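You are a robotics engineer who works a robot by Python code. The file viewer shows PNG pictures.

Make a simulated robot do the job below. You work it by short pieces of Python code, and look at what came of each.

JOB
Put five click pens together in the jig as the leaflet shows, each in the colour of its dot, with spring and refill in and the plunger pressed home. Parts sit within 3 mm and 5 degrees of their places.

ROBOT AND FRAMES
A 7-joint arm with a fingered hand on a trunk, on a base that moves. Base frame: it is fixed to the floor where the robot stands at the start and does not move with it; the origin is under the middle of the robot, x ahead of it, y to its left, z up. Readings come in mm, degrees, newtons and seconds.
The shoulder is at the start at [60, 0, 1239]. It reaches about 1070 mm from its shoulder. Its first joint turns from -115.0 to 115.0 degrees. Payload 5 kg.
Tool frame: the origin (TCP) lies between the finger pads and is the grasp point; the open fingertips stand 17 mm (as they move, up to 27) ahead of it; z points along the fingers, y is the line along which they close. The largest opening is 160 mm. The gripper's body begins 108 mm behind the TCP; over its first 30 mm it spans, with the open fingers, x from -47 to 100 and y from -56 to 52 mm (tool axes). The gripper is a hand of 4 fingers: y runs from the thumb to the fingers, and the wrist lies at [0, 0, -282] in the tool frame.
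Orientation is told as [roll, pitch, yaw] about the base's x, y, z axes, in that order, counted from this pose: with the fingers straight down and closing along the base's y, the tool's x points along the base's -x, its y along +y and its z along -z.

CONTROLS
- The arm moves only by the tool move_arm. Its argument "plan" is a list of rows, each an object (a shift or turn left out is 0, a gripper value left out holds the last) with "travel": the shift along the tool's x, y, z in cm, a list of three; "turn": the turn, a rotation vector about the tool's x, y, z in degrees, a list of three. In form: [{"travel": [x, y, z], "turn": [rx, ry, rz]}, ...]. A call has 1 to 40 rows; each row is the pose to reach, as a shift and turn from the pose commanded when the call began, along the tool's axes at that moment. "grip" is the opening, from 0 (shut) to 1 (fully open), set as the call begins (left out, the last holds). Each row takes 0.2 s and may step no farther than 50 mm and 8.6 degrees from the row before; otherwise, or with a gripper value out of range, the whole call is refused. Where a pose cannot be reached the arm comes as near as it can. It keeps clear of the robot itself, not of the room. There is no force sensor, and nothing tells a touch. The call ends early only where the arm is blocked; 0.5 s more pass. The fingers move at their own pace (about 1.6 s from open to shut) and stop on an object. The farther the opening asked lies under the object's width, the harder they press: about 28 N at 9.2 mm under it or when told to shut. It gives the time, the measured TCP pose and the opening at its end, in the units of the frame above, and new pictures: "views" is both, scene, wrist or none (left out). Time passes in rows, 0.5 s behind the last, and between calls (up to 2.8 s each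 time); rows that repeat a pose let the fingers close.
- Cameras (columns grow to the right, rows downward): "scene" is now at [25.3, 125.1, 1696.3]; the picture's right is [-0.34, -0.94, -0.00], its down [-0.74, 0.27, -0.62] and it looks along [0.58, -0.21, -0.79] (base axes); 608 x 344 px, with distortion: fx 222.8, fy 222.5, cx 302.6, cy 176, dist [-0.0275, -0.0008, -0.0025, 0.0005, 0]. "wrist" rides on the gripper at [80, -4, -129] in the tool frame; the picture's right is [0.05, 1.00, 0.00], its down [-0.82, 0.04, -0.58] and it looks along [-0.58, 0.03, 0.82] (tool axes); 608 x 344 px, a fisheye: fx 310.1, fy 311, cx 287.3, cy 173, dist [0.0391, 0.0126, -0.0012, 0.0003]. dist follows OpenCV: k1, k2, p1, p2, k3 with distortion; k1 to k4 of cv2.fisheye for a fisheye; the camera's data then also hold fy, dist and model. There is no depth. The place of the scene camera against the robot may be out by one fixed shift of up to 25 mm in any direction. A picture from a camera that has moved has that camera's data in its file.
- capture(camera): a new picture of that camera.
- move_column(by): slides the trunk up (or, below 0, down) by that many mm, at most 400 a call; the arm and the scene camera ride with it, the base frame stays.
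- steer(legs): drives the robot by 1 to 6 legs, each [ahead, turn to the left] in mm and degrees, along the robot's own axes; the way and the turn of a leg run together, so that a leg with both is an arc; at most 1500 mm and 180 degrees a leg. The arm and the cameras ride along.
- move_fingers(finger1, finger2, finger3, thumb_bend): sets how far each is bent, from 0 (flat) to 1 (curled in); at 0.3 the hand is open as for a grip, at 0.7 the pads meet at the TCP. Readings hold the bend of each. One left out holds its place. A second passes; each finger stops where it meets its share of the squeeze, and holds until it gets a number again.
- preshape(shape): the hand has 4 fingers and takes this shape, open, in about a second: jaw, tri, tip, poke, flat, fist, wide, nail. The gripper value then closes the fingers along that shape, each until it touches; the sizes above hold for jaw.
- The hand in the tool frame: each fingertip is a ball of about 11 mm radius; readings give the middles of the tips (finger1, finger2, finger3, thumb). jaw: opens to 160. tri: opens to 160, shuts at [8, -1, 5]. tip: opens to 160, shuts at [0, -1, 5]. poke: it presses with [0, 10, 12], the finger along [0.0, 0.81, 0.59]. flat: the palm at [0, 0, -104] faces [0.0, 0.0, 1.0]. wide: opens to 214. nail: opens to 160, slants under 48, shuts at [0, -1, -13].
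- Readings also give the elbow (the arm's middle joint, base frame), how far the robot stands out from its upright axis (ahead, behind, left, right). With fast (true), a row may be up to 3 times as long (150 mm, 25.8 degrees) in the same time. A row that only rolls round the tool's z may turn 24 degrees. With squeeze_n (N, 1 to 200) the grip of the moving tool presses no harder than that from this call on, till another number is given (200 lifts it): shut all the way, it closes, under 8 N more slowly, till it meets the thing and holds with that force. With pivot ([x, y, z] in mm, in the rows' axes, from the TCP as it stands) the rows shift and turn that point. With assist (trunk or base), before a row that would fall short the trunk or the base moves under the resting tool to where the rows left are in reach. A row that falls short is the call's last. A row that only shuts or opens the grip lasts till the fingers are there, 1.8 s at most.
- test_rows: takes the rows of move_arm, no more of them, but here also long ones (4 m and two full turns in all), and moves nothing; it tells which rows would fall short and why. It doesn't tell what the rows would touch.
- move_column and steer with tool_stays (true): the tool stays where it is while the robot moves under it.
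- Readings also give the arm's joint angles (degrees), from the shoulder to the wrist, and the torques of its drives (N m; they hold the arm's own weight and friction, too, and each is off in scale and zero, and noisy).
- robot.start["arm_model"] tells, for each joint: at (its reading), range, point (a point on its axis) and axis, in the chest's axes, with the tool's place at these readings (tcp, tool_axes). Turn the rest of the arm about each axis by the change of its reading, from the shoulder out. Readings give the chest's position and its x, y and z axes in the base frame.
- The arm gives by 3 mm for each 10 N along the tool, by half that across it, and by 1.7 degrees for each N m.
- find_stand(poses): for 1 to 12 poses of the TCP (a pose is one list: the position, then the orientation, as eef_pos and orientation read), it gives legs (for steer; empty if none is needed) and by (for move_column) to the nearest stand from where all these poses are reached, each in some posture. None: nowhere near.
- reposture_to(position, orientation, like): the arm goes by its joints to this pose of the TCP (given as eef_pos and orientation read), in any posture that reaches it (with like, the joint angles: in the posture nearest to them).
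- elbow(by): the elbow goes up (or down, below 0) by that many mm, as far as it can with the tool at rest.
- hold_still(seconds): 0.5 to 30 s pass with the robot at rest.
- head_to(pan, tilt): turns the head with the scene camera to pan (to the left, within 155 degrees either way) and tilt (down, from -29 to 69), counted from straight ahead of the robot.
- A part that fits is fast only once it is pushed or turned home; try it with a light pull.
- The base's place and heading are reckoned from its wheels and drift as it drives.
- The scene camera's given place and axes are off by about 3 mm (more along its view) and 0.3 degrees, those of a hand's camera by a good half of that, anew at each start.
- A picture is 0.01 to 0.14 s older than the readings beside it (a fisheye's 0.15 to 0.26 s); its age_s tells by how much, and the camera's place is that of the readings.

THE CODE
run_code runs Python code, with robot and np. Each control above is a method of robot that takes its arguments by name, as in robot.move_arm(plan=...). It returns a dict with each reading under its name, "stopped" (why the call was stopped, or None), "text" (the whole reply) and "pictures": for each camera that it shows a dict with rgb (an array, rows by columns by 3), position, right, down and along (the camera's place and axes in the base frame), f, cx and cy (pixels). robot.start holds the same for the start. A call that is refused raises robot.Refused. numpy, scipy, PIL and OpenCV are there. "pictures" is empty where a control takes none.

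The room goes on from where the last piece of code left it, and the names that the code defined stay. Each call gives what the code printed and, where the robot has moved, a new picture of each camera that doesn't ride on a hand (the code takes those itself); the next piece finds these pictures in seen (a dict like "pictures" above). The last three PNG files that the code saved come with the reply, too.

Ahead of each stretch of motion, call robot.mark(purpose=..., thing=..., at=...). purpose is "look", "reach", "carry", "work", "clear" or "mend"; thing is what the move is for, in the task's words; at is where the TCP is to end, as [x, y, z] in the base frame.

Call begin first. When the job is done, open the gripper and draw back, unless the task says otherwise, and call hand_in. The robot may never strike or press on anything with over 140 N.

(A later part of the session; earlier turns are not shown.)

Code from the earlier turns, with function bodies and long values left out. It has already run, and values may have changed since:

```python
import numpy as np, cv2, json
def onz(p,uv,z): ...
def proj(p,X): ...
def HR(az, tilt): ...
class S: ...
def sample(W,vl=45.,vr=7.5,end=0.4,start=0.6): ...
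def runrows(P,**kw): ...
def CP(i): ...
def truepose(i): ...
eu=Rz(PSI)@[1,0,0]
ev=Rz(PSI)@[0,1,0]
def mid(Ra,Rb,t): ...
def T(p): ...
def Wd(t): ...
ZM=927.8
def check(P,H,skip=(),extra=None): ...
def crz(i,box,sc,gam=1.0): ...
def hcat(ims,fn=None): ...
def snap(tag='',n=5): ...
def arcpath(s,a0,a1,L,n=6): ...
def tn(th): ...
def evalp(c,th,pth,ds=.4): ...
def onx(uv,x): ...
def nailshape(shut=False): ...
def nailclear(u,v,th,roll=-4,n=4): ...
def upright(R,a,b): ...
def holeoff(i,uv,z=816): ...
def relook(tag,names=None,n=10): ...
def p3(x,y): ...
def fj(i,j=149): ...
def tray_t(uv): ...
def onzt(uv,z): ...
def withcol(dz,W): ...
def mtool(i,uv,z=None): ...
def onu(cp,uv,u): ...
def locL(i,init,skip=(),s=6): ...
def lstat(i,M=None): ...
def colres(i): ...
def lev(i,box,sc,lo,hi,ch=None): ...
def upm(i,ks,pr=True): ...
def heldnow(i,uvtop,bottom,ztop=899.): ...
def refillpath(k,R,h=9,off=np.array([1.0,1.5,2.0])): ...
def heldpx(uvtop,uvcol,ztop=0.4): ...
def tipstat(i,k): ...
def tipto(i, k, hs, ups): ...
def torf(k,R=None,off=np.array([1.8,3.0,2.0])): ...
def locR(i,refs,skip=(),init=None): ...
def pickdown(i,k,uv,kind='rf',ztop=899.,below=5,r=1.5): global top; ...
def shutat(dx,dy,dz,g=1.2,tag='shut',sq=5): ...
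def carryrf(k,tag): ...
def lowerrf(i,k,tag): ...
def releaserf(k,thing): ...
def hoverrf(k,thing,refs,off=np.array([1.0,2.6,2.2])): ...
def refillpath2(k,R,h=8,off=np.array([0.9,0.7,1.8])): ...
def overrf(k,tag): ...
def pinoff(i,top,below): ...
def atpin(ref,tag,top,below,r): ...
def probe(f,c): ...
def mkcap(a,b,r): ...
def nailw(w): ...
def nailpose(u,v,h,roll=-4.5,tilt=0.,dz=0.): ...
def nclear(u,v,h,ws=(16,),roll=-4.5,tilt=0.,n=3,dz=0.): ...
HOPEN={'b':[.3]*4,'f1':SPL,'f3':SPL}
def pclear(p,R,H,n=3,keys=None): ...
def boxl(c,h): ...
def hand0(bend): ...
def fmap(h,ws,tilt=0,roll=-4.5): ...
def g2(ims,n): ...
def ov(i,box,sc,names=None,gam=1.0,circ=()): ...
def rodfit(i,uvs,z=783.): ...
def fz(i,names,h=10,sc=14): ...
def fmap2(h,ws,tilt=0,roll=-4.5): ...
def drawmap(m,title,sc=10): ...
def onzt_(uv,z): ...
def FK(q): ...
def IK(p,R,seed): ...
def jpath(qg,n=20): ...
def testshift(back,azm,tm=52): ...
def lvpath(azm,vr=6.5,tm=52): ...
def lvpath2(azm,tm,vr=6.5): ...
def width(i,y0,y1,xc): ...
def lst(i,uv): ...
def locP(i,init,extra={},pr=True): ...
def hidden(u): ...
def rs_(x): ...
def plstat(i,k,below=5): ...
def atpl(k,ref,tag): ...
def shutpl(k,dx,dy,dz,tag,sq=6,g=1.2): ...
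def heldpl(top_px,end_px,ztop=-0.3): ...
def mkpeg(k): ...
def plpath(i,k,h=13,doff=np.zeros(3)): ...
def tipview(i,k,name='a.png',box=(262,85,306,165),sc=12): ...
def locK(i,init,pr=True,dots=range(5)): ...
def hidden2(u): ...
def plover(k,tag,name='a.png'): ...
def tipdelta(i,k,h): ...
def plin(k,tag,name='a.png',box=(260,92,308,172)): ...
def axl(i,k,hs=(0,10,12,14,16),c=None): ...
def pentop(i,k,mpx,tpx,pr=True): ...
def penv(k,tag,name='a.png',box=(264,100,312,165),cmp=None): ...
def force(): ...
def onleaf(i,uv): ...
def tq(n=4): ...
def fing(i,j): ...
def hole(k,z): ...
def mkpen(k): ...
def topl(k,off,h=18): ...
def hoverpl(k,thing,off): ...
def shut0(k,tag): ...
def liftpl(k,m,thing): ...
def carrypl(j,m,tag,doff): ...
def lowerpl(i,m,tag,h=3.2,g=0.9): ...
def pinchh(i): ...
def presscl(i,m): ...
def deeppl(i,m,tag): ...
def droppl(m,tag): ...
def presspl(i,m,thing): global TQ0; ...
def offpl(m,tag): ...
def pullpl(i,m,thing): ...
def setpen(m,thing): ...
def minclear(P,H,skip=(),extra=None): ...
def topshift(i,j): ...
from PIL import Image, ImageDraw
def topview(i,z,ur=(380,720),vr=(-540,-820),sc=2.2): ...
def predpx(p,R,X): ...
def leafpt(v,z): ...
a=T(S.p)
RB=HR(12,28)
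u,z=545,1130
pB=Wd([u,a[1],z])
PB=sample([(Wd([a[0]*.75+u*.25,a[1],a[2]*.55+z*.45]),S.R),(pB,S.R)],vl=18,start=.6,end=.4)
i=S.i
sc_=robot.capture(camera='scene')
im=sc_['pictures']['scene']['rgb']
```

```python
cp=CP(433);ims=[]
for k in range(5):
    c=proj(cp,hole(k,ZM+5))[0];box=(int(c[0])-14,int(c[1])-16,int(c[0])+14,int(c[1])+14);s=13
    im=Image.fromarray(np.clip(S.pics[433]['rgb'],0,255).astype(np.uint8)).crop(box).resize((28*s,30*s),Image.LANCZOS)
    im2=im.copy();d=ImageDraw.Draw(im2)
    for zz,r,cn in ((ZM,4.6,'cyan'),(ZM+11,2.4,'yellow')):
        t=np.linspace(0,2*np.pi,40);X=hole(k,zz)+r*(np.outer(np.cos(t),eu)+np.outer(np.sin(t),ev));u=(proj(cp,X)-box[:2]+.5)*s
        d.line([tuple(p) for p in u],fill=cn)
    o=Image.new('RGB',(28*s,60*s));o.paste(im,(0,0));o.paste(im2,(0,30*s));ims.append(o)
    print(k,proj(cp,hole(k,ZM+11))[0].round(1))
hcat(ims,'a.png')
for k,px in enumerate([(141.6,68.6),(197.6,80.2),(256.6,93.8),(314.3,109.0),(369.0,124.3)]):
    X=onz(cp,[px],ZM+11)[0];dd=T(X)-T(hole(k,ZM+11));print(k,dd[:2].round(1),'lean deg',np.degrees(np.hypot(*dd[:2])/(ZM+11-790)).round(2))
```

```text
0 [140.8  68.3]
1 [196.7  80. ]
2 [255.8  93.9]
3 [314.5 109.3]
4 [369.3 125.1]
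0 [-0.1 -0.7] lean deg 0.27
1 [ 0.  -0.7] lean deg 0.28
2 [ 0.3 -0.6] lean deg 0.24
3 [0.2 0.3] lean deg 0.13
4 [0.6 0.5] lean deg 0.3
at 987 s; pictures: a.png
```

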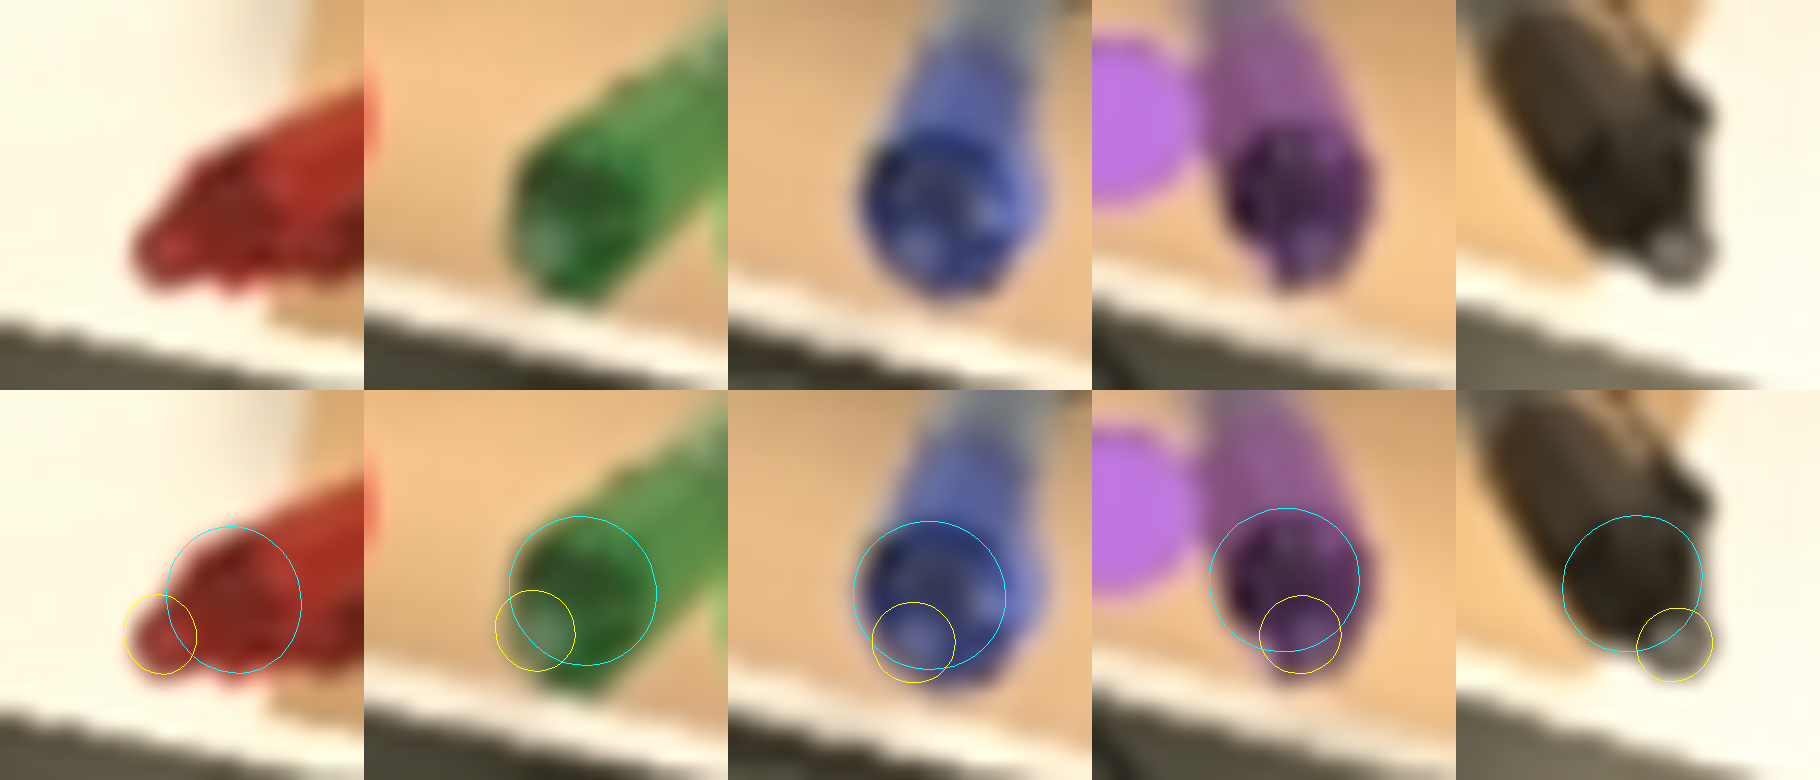

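Request:
hand_in()

```text
Handed in.
```

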